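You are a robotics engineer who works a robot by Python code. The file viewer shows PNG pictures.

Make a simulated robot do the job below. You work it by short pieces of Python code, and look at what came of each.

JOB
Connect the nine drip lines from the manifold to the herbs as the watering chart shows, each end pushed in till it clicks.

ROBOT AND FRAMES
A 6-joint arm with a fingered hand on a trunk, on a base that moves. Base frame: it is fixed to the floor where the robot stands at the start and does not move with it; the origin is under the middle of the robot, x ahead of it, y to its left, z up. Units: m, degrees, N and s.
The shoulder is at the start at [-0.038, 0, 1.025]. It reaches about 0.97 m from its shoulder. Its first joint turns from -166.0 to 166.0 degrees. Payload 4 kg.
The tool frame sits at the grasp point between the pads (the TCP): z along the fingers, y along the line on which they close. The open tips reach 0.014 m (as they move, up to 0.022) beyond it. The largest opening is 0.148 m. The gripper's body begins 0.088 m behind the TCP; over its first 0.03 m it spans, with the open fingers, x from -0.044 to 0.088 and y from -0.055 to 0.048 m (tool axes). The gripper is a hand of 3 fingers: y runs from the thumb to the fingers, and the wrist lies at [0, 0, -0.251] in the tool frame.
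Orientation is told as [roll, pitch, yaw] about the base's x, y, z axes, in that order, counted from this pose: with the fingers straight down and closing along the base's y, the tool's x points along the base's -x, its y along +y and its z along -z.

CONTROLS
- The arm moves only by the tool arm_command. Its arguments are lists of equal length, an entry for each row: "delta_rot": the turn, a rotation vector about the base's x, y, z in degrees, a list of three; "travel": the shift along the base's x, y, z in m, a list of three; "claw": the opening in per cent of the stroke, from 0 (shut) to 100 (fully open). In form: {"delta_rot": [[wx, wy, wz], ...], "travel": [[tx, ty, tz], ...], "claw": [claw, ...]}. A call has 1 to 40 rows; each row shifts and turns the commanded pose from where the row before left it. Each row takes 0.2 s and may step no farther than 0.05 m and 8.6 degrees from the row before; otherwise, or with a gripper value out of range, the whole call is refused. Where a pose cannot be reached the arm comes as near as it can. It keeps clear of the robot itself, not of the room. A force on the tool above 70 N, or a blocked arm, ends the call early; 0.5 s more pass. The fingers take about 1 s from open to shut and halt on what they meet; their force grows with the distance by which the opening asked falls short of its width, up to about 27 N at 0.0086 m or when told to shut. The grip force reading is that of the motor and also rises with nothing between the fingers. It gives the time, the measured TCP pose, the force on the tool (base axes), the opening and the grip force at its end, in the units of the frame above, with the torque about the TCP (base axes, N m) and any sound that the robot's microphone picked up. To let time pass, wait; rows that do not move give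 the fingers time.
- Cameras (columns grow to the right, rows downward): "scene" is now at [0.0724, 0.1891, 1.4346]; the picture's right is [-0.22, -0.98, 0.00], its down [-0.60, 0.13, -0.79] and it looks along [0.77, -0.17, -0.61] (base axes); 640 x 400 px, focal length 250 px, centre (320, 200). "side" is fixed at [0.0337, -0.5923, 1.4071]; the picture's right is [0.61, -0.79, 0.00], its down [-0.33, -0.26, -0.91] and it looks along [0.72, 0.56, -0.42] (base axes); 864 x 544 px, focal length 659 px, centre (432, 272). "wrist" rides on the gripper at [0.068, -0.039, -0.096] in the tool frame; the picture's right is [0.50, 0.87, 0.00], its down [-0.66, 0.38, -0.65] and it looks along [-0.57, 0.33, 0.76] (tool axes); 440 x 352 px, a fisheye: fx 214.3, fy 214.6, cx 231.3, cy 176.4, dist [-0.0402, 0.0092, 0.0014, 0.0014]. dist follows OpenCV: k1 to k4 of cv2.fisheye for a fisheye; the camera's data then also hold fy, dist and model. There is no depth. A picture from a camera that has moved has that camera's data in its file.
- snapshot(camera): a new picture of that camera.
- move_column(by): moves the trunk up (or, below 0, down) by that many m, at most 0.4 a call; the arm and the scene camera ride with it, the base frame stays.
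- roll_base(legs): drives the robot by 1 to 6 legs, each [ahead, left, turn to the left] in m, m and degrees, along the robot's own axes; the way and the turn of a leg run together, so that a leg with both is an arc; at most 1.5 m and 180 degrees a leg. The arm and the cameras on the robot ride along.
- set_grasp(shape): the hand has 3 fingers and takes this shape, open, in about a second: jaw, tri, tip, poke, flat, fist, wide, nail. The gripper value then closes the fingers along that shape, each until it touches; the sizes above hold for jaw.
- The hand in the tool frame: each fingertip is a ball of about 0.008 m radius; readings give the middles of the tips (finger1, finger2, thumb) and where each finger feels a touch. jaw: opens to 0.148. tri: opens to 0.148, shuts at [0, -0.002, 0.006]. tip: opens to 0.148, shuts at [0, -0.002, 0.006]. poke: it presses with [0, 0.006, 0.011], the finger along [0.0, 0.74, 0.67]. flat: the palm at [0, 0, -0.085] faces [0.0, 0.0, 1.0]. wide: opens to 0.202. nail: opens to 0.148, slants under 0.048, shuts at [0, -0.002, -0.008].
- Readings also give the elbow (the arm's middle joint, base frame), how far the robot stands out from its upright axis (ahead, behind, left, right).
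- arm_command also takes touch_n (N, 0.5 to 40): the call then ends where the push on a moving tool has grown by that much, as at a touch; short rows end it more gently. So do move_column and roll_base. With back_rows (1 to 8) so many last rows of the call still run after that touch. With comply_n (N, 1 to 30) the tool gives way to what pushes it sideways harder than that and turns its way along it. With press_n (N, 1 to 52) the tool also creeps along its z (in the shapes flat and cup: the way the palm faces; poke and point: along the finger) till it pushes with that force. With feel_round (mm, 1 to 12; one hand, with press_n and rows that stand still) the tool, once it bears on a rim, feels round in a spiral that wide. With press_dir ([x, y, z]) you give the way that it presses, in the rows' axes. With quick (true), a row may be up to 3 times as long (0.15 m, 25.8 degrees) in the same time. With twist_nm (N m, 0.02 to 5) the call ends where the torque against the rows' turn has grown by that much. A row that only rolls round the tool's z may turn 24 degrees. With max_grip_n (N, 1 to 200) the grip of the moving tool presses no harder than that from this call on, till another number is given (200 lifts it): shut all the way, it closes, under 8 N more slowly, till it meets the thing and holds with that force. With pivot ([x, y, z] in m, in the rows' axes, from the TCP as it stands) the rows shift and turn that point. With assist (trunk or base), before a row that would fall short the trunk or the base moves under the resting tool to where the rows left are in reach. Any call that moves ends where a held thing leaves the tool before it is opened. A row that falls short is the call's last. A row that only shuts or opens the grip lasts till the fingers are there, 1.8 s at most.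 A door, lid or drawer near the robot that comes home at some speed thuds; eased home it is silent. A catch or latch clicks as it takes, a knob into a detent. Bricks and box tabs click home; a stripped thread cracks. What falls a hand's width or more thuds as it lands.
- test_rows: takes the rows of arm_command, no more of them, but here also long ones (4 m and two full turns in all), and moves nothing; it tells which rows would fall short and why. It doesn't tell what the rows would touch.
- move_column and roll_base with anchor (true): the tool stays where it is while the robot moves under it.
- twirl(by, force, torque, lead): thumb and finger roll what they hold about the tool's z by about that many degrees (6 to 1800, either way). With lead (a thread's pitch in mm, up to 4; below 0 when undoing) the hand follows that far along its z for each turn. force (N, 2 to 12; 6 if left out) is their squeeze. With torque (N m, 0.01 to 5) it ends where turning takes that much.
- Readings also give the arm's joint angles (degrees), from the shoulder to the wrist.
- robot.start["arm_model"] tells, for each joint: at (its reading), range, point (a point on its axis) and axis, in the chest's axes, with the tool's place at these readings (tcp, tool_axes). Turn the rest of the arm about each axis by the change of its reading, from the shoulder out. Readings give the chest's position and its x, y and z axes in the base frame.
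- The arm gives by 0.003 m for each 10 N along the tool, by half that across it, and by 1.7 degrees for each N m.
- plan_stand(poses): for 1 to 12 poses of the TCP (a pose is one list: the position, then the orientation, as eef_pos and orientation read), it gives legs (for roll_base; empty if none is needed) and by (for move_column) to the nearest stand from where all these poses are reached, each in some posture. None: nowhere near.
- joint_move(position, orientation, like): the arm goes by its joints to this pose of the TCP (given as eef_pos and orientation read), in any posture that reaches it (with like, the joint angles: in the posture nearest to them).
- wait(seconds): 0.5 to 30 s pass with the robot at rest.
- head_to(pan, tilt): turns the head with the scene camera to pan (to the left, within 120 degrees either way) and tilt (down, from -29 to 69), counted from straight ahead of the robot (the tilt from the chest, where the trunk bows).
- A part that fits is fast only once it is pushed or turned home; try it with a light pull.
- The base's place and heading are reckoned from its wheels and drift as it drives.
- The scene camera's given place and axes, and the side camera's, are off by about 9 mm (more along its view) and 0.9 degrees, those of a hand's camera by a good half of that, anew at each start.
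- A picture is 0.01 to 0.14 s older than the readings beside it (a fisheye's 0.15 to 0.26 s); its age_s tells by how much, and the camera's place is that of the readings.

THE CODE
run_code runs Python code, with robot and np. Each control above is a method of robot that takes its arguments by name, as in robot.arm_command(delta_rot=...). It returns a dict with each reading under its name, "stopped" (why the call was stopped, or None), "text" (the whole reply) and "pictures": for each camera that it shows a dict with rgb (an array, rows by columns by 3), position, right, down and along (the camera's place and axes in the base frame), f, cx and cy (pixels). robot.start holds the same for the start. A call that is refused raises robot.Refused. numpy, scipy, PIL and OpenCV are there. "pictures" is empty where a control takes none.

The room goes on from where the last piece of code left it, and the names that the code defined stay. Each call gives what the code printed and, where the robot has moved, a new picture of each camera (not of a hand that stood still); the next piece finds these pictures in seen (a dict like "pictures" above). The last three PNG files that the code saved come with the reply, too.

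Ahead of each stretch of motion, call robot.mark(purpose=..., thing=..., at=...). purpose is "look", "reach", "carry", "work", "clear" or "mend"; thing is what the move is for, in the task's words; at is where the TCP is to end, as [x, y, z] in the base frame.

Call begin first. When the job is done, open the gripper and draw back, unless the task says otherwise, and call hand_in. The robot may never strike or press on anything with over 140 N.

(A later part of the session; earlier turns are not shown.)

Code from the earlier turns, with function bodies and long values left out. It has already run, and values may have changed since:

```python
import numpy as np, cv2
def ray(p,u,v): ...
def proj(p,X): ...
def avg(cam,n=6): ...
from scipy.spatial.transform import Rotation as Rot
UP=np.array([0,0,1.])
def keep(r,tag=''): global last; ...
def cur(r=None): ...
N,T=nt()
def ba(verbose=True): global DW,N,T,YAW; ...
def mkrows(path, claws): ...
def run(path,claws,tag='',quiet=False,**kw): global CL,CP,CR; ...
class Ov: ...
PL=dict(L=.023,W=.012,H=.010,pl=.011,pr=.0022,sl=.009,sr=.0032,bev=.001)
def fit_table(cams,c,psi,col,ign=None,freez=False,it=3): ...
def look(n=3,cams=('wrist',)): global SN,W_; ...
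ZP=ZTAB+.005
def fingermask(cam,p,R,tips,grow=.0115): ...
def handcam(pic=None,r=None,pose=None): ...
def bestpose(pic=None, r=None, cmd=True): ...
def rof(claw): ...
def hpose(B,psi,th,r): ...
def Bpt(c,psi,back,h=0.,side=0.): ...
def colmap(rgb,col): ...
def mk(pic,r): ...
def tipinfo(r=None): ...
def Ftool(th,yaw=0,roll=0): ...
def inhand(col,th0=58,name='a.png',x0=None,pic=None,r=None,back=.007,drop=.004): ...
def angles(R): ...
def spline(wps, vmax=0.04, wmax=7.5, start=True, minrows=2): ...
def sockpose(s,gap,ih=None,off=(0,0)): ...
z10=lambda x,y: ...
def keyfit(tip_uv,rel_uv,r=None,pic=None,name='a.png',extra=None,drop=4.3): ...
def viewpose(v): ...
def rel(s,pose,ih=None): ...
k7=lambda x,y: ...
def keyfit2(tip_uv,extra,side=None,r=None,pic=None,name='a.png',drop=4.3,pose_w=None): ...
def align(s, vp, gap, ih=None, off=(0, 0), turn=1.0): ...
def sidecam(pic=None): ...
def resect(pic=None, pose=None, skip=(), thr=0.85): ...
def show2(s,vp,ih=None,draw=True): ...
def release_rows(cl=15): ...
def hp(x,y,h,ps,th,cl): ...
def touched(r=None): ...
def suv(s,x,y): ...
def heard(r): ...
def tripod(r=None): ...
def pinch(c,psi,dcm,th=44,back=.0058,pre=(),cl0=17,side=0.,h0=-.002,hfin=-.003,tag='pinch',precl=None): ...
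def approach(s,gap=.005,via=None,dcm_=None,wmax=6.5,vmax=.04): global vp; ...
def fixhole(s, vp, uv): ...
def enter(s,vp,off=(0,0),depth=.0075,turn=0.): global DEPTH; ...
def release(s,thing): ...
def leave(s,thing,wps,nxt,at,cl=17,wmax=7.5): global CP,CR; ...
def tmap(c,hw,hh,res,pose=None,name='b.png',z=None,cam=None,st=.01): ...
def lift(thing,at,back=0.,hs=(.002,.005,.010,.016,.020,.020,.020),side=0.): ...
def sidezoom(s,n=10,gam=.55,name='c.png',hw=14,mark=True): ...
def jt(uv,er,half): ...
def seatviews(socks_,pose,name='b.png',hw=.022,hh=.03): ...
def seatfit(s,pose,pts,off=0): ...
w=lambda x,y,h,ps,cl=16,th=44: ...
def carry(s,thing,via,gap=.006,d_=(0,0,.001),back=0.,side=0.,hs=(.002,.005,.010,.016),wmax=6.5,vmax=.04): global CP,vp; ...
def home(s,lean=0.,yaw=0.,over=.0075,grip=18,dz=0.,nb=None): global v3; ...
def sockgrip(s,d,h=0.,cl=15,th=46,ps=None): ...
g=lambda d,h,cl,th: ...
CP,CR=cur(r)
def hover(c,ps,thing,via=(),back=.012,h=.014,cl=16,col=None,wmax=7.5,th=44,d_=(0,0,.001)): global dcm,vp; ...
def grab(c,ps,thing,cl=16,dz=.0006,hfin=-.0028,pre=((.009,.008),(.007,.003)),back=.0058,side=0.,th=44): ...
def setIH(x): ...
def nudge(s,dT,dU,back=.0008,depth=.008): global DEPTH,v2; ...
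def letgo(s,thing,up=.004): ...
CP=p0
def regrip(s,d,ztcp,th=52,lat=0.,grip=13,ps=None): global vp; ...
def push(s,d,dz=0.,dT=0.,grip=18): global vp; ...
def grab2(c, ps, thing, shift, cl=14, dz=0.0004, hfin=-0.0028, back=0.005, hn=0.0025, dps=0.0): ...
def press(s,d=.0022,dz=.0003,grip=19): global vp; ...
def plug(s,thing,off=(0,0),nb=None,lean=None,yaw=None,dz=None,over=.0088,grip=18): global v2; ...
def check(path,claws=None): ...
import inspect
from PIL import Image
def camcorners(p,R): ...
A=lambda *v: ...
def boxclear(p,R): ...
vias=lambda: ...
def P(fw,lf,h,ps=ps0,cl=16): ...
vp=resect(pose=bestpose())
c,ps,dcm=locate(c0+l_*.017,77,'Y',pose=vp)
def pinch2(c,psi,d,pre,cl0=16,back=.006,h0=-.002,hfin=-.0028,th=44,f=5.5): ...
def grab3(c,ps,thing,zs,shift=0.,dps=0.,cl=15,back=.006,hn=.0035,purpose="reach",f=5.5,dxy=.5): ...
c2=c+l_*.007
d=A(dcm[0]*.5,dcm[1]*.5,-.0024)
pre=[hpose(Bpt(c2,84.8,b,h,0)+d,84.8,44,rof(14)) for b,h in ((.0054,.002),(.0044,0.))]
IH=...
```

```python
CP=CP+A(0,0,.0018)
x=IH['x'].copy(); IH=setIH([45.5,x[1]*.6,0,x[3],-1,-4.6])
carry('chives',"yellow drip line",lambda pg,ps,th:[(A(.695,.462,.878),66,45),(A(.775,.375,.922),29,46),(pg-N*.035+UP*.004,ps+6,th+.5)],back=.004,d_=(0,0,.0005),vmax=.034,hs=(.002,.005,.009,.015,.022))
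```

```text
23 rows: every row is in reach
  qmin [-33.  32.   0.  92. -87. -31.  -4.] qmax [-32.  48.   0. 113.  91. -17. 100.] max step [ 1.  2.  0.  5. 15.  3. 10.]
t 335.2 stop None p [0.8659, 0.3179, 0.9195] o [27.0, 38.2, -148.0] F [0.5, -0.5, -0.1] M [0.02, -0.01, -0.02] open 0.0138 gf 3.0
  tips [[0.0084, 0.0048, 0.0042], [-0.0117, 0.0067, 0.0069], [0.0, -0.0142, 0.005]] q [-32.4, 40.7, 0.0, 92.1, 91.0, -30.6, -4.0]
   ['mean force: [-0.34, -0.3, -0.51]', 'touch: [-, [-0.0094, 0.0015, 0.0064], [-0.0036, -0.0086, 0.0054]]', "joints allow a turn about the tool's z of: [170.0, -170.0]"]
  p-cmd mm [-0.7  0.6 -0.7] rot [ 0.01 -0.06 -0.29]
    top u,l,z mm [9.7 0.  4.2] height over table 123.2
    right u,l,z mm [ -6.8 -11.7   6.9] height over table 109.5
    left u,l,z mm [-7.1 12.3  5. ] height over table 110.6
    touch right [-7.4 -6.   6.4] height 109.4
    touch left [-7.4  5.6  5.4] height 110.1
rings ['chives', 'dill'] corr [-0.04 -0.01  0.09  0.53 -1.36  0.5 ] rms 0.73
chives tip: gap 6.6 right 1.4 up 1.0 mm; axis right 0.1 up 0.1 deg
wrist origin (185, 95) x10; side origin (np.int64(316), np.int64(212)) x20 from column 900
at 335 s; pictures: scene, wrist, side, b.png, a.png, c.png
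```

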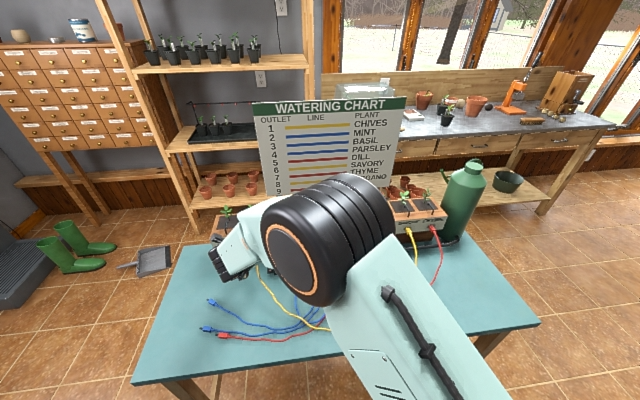

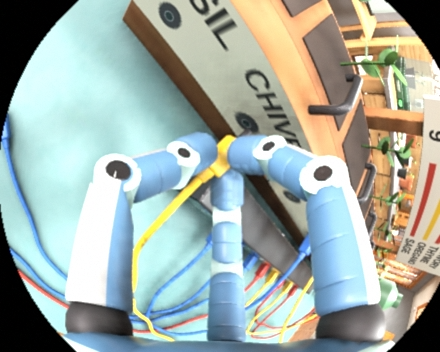

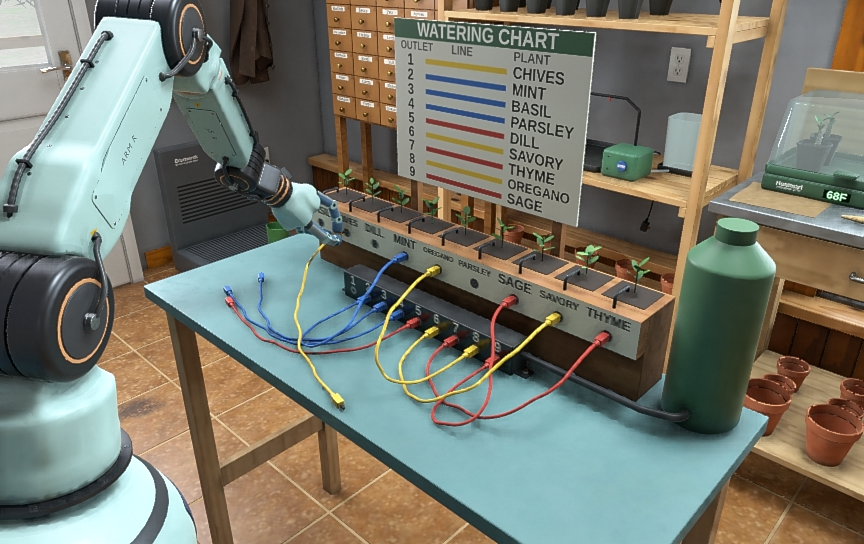

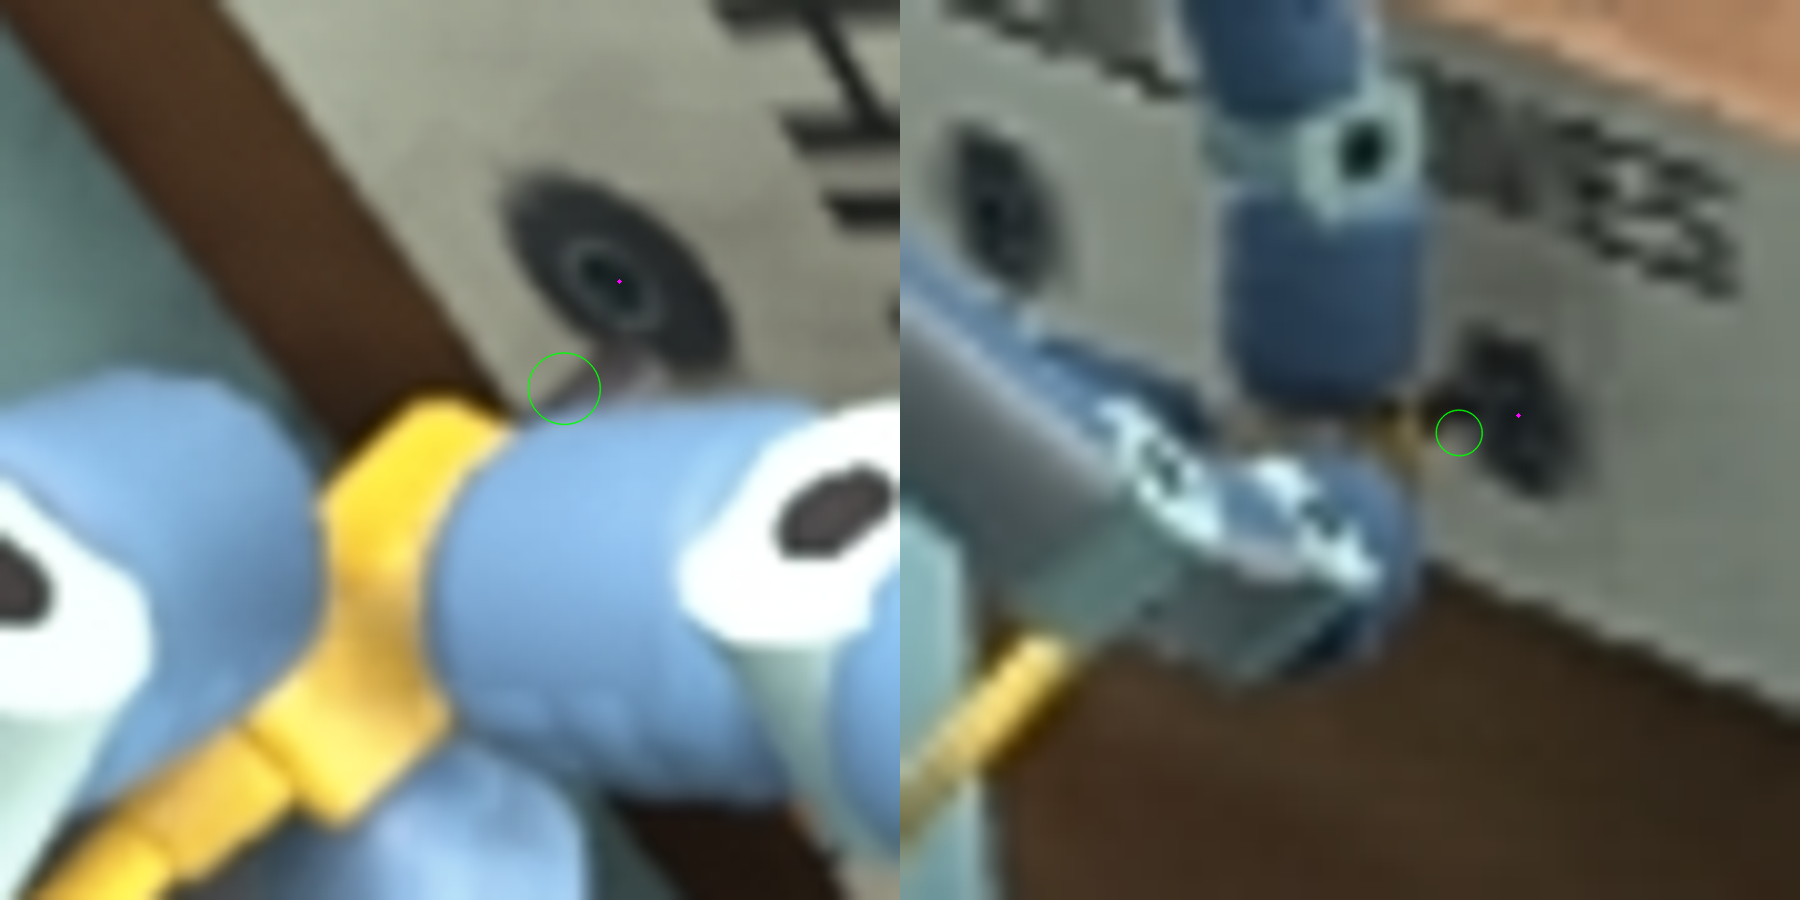

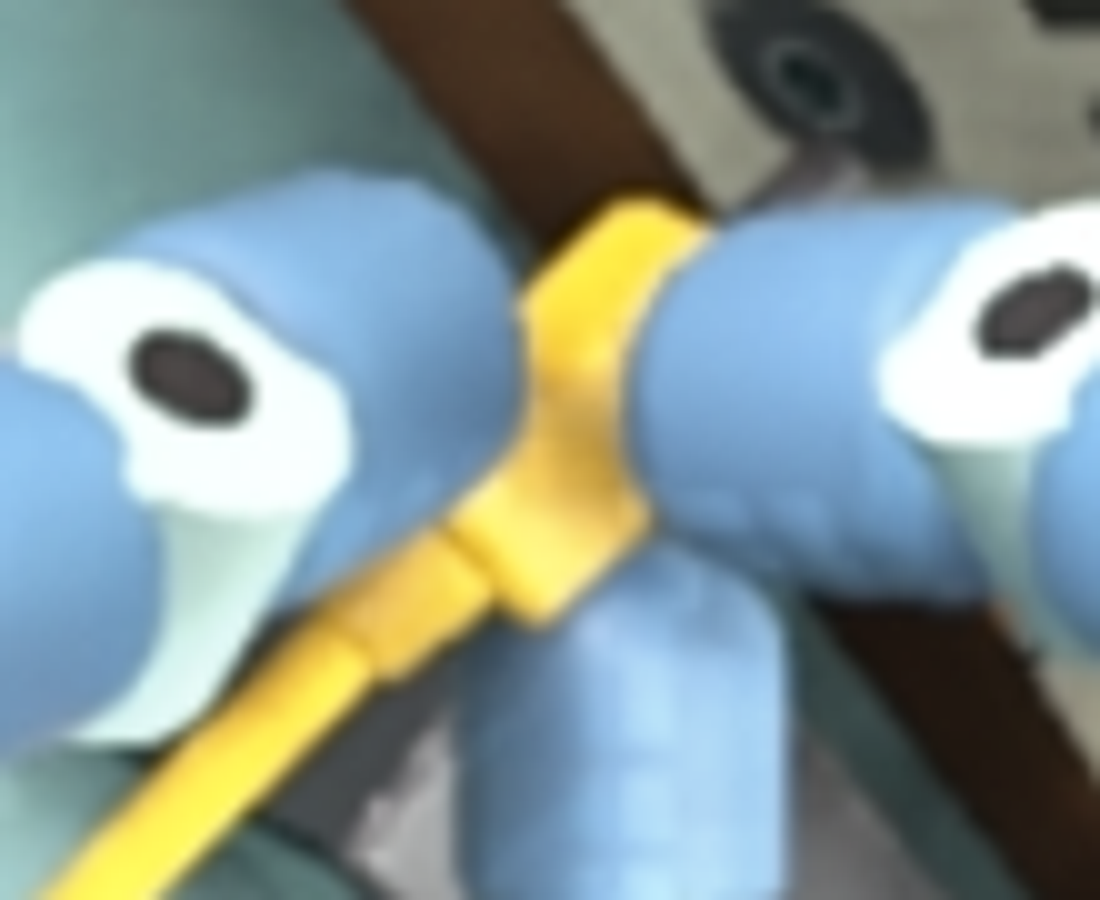

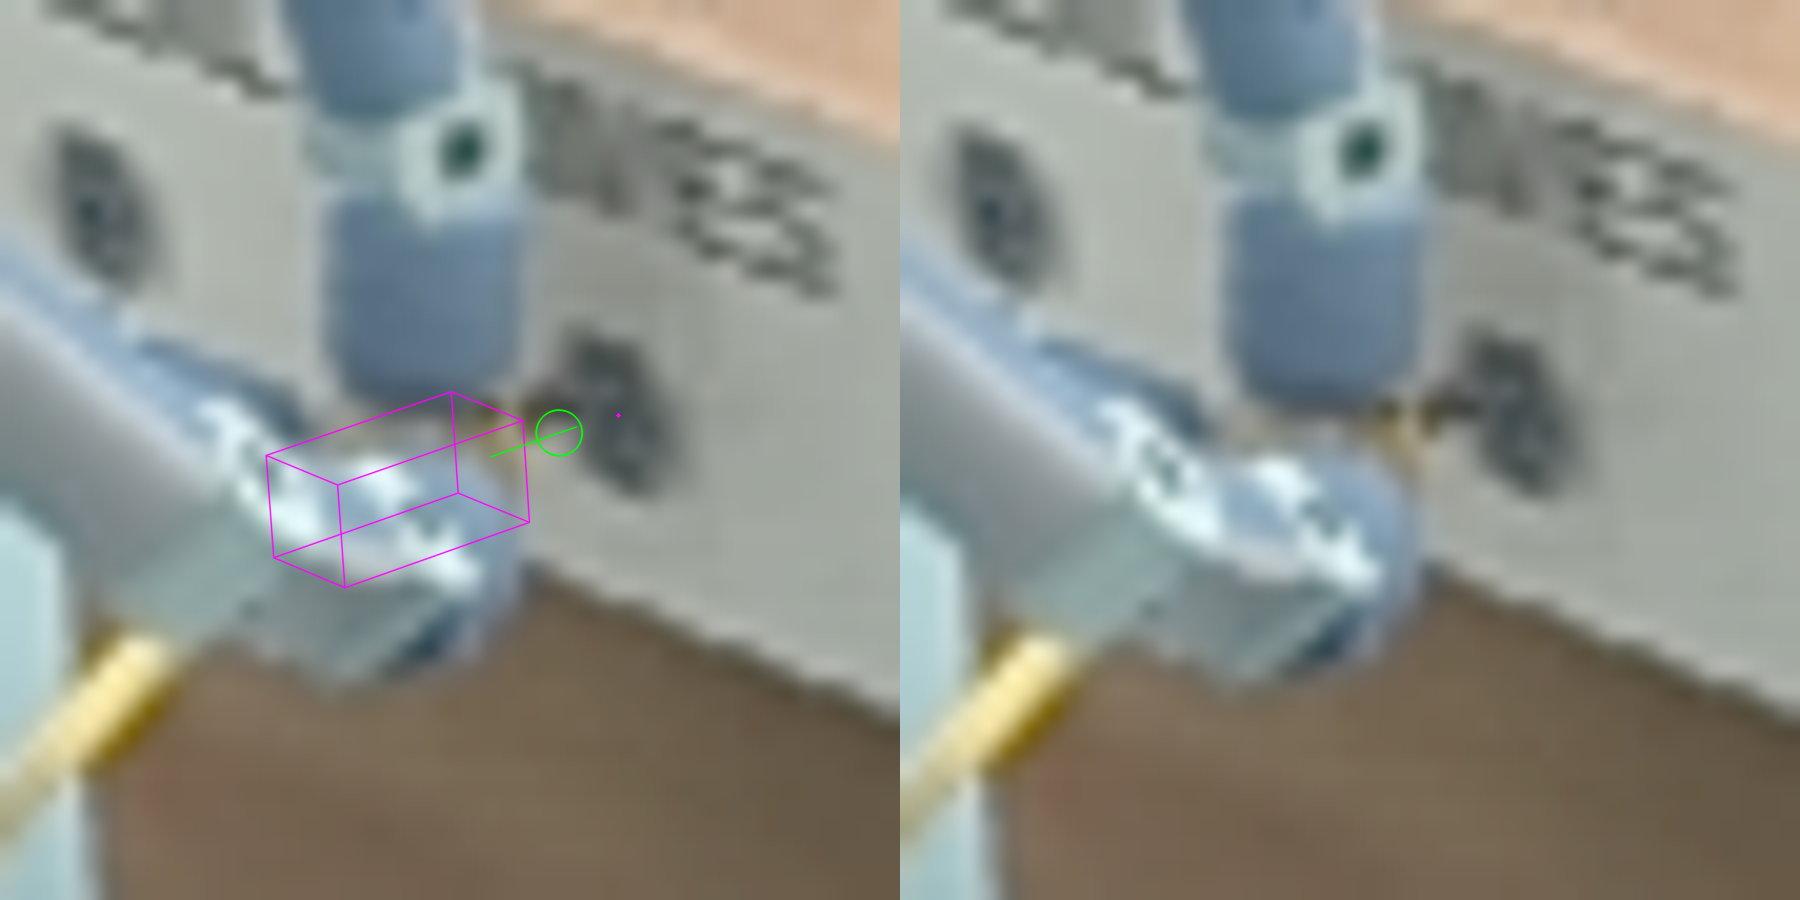

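```python
vp=fixhole('chives',vp,z10(813,81))
ex=[((1,1,-1),z10(632,208)),((-1,-1,1),z10(538,615)),((-1,1,1),z10(452,525))]
IH=keyfit2(z10(832,180),ex,name='c.png',drop=4.); rel('chives',vp)
IH=keyfit2(z10(832,180),ex,side=suv('chives',1466,402),pose_w=vp,name='c.png',drop=4.); rel('chives',vp)
cs=sidecam(avg('side',4)); print(fit_table([cs],A(.58,.025,ZP),-110,'Y'))
tmap((0.63,0.1),.12,.15,.0003,cam=cs,name='a.png',st=.02)
```

```text
hole shift mm [ 0.16 -0.25  0.27]
in hand: th,yaw,roll,fwd,left,up [33.2  1.7  6.1  8.4 -0.8 -3.1] sd [1.8 1.2 4.7 0.4 0.4 0.7] res [-0.3  0.   0.8 -0.5  0.2  1.  -0.4 -0.9 -0.8  0.3  0.8  0.2 -0.3  0.6] tip u,l,z [17.6  0.7 25.8]
chives tip: gap 6.4 right 0.7 up 8.6 mm; axis right 0.3 up 12.4 deg
in hand: th,yaw,roll,fwd,left,up [35.3  0.3  5.4  9.  -1.1 -3.8] sd [1.5 1.1 4.6 0.3 0.4 0.7] res [-1.2  0.7 -0.  -2.4  0.7 -0.4  0.4  0.3  0.2 -2.  -0.7  0.1  0.7  0.3 -0.9  0.1] tip u,l,z [16.9 -0.3 27.6]
chives tip: gap 5.6 right 1.8 up 6.9 mm; axis right 1.7 up 10.3 deg
(array([0.5858, 0.0241, 0.8053]), np.float64(-108.56556635029804), 0.14184072163778716)
at 335 s; pictures: c.png, a.png
```

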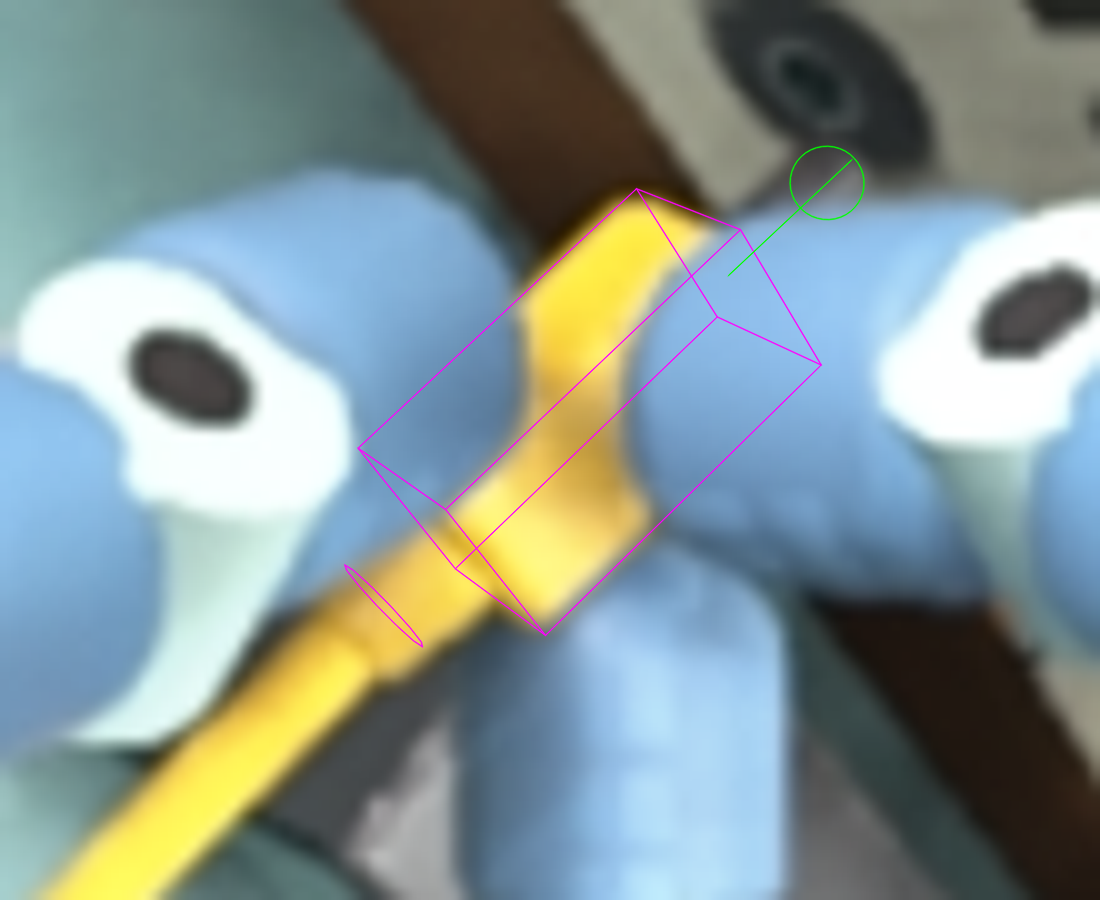

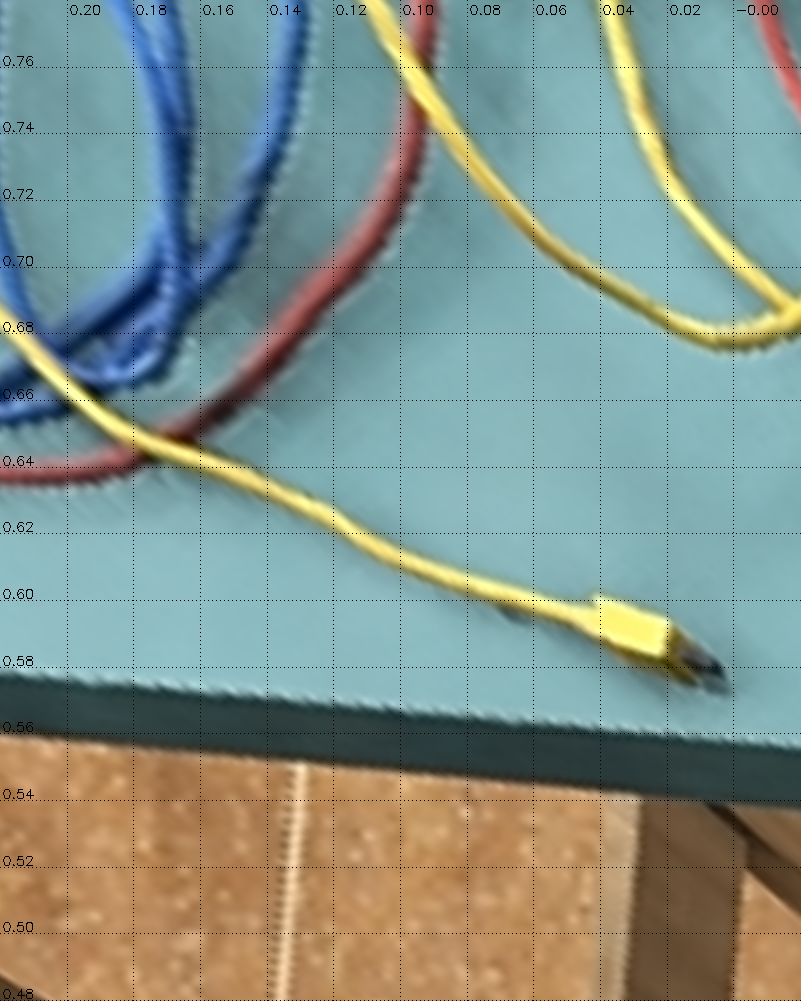

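```python
robot.mark(purpose="carry",thing="yellow drip line",at=[float(v) for v in CP-T*.001-UP*.002])
p0=CP.copy(); path=[(p0+(-T*.001-UP*.002)*k,CR) for k in (.5,1,1,1)]
r=run(path,[0]*4,'firm',max_grip_n=7); tipinfo()
look(3,('wrist','side')); vp=resect(); rel('chives',vp); Ov(handcam(),(165,115,275,205),10).save('a.png'); sidezoom('chives')
```

```text
t 336.1 stop None p [0.8654, 0.3179, 0.918] o [27.0, 38.3, -147.9] F [-0.5, -0.4, 0.3] M [-0.03, 0.03, 0.0] open 0.0138 gf 2.7
  tips [[0.0084, 0.0048, 0.0042], [-0.0117, 0.0067, 0.0069], [0.0, -0.0142, 0.005]] q [-32.5, 40.9, 0.0, 92.0, 90.7, -30.6, -3.6]
   ['mean force: [-0.07, 0.2, -0.21]', 'touch: [-, [-0.0096, 0.0018, 0.0059], [-0.0032, -0.0087, 0.0048]]', "joints allow a turn about the tool's z of: [170.0, -170.0]"]
  p-cmd mm [-1.3 -0.4 -0.2] rot [ 0.06 -0.14 -0.19]
    top u,l,z mm [9.7 0.  4.2] height over table 121.7
    right u,l,z mm [ -6.8 -11.7   6.9] height over table 108.0
    left u,l,z mm [-7.1 12.3  5. ] height over table 109.1
    touch right [-7.4 -6.4  5.9] height 108.3
    touch left [-7.1  5.9  4.8] height 109.3
rings ['chives'] corr [-0.01 -0.01 -0.02 -0.36 -1.27  0.46] rms 0.63
chives tip: gap 6.7 right 0.9 up 5.0 mm; axis right 1.7 up 10.4 deg
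at 336 s; pictures: scene, wrist, side, a.png, c.png
```

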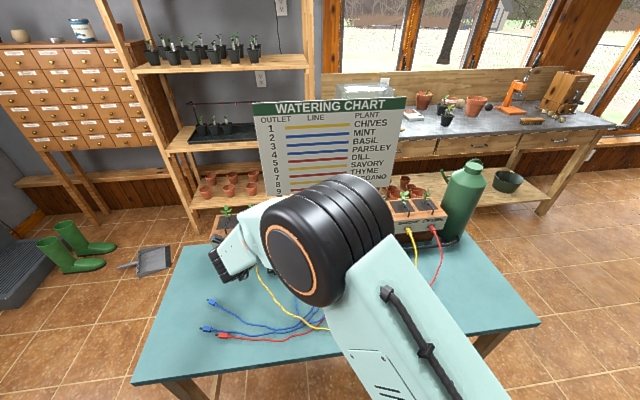

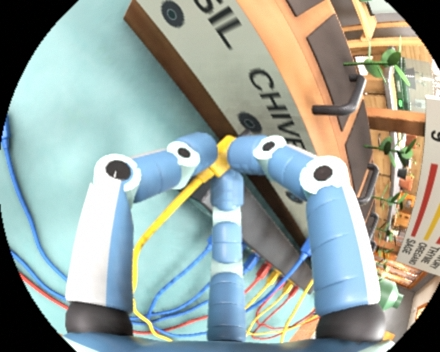

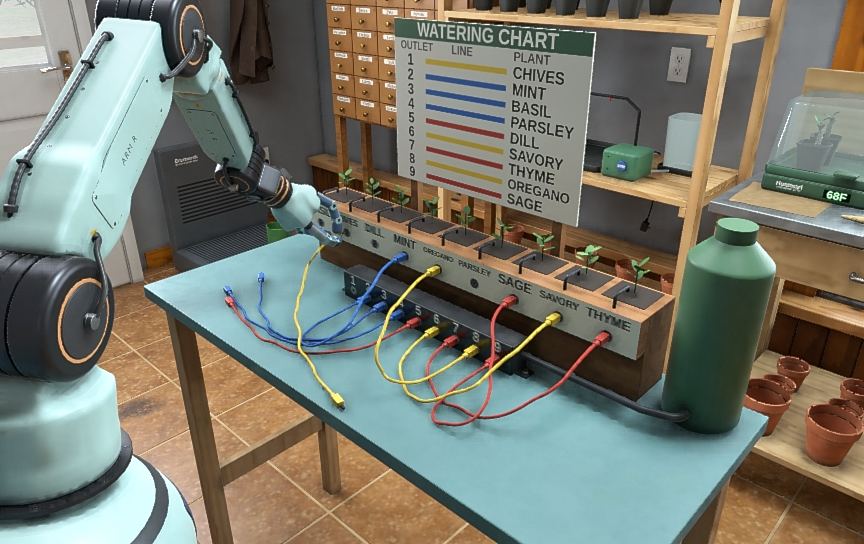

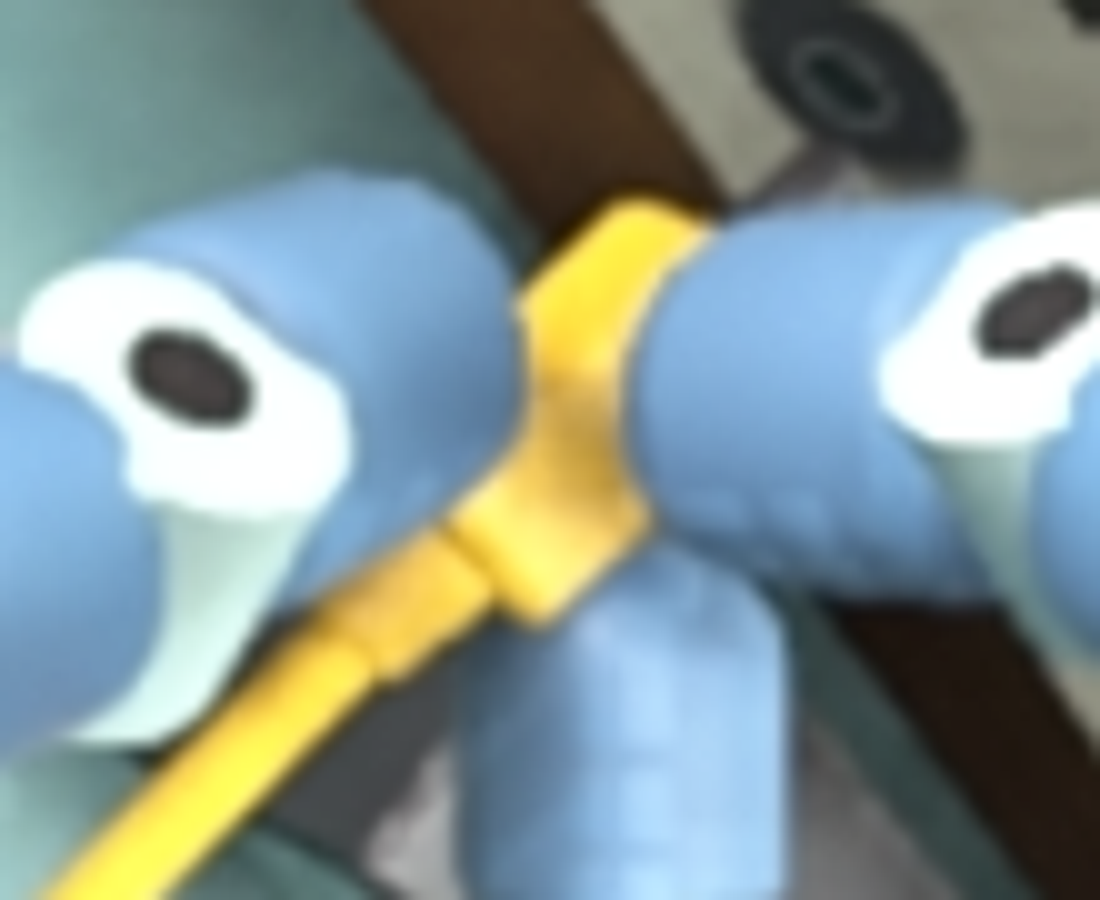

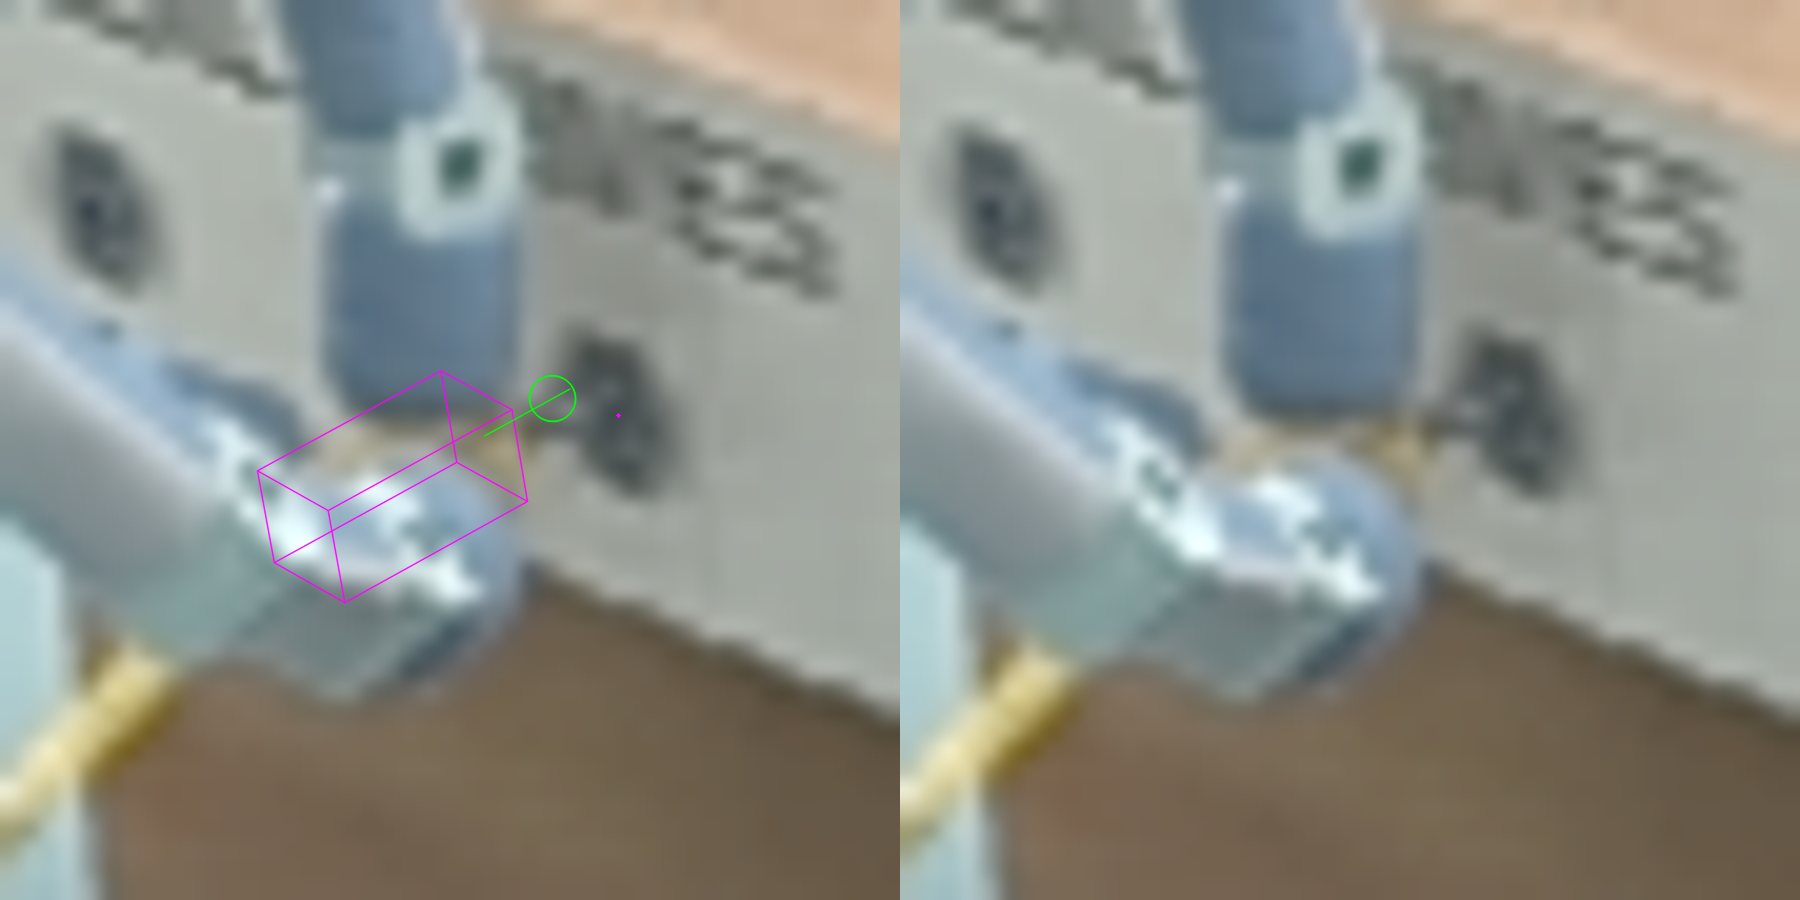

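```python
vp=fixhole('chives',vp,z10(843,85))
def tri(s,uv,sx,sy):
    o1,d1=ray(handcam(pose=vp),*uv); cs,u=suv(s,sx,sy); o2,d2=ray(cs,*u)
    t=np.linalg.lstsq(np.c_[d1,-d2],o2-o1,rcond=None)[0]; X=o1+d1*t[0]; print('miss mm',round(np.linalg.norm(X-(o2+d2*t[1]))*1000,2),end=' ')
    e=X-DW[s]; print('ball centre gap %.1f right %.1f up %.1f'%(-e@N*1000,e@T*1000,e@UP*1000)); return X
for sx,sy in ((1462,405),(1462,412),(1470,408),(1455,415)): tri('chives',z10(830,181),sx,sy)
IH=keyfit2(z10(830,181),ex,side=suv('chives',1462,411),pose_w=vp,name='c.png',drop=4.); rel('chives',vp)
e=vp[0]+vp[1]@(IH['tip']-IH['F'][:,0]*PL['pr'])-DW['chives']; print(-e@N*1000,e@T*1000,e@UP*1000)
pic=avg('side',16); u=proj(sidecam(pic),DW['chives']).astype(int)
im=pic['rgb'][u[1]-10:u[1]+12,u[0]-16:u[0]+8].astype(float); im=np.clip((im-20)/130,0,1)**.8*255
Image.fromarray(im.astype(np.uint8)).resize((24*40,22*40),Image.BICUBIC).save('a.png'); print(u,proj(sidecam(pic),DW['chives']))
```

```text
hole shift mm [0.39 0.06 0.22]
miss mm 0.44 ball centre gap 7.8 right 1.3 up 4.1
miss mm 0.96 ball centre gap 7.6 right 1.5 up 3.7
miss mm 0.12 ball centre gap 7.4 right 1.7 up 3.5
miss mm 1.67 ball centre gap 7.7 right 1.4 up 4.0
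in hand: th,yaw,roll,fwd,left,up [35.5  0.2  5.5  9.  -1.1 -3.8] sd [1.5 1.1 4.6 0.3 0.4 0.7] res [-0.9  0.6 -0.7 -1.6  0.7 -0.3  0.4  0.3  0.2 -2.  -0.7  0.   0.7  0.3 -1.   0.1] tip u,l,z [16.8 -0.3 27.7]
chives tip: gap 6.3 right 0.9 up 5.1 mm; axis right 1.8 up 10.2 deg
8.600437649725679 0.7856602857535452 4.738798302119096
[346 232] [346.4438 232.2573]
at 336 s; pictures: c.png, a.png
```

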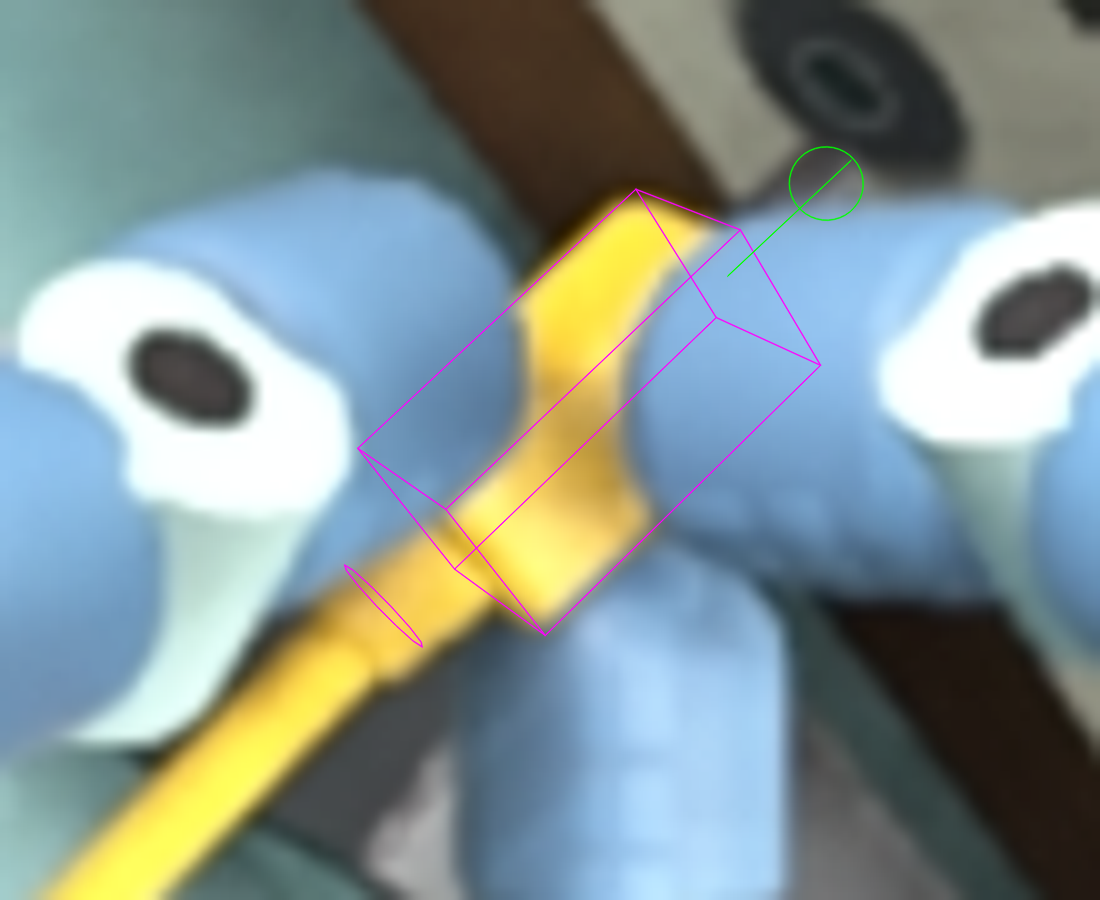

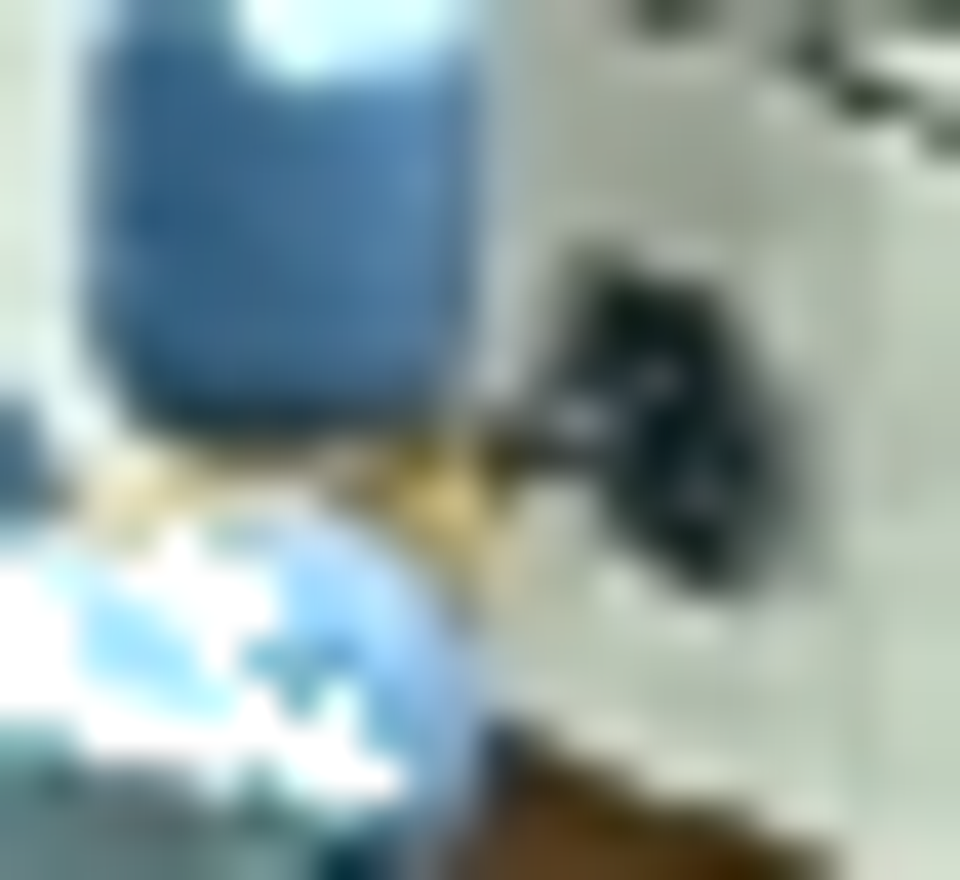

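```python
Xt=DW['chives']-N*.0078+T*.00135+UP*.0039
dlt=vp[1].T@(Xt-(vp[0]+vp[1]@(IH['tip']-IH['F'][:,0]*PL['pr']))); IH['tip']=IH['tip']+dlt; IH['c']=IH['c']+dlt
pg,Rg=align('chives',vp,.0035,turn=.6); print(pg,angles(Rg))
K=camcorners(pg+N*.011,Rg); print(np.round(np.c_[(DW['chives']-K)@N,K[:,1],K[:,2]],3))
robot.mark(purpose="carry",thing="yellow drip line",at=[float(v) for v in pg])
from scipy.spatial.transform import Slerp
sl=Slerp([0,1],Rot.from_matrix([CR,Rg])); p0=CP.copy()
path=[(p0+(pg-p0)*k,sl(k).as_matrix()) for k in (.25,.65,1,1,1)]; check(path)
r=run(path,[0]*5,'align'); tipinfo()
look(3,('wrist','side')); vp=resect(); rel('chives',vp); Ov(handcam(),(165,115,275,205),10).save('a.png'); sidezoom('chives')
```

```text
[0.8698 0.3189 0.9173] (np.float64(-6.278597038398061), np.float64(39.43595547896406))
[[0.065 0.395 0.995]
 [0.084 0.397 1.018]
 [0.052 0.363 1.006]
 [0.071 0.365 1.029]
 [0.04  0.411 1.016]
 [0.059 0.413 1.039]
 [0.027 0.38  1.027]
 [0.046 0.382 1.05 ]]
5 rows: every row is in reach
  qmin [-32.  41.   0.  88.  91. -31. -24.] qmax [-31.  41.   0.  92. 109. -28.  -4.] max step [1. 0. 0. 2. 7. 1. 8.]
t 337.2 stop None p [0.8696, 0.3187, 0.9171] o [22.7, 33.2, -149.4] F [-0.8, -0.6, -0.1] M [0.01, -0.01, 0.01] open 0.0138 gf 3.4
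  tips [[0.0085, 0.0051, 0.0038], [-0.0117, 0.0067, 0.0069], [0.0, -0.0142, 0.005]] q [-31.1, 41.2, 0.0, 87.6, 109.0, -28.3, -23.6]
   ['mean force: [0.45, 0.18, -0.7]', 'touch: [-, [-0.0091, 0.0018, 0.006], [-0.0026, -0.0084, 0.005]]', "joints allow a turn about the tool's z of: [190.0, -150.0]"]
  p-cmd mm [-0.2 -0.2 -0.2] rot [-0.2  -0.01 -0.26]
    top u,l,z mm [ 9.9 -0.2  3.8] height over table 120.2
    right u,l,z mm [ -6.8 -11.7   6.9] height over table 107.2
    left u,l,z mm [-7.1 12.3  5. ] height over table 108.4
    touch right [-7.  -6.1  6. ] height 107.8
    touch left [-6.5  6.   5. ] height 108.8
rings ['dill'] corr [-0.03 -0.01 -0.01 -0.01 -0.4   0.61] rms 0.35
chives tip: gap 3.0 right -1.5 up -0.3 mm; axis right 0.7 up 4.1 deg
at 337 s; pictures: scene, wrist, side, a.png, c.png
```

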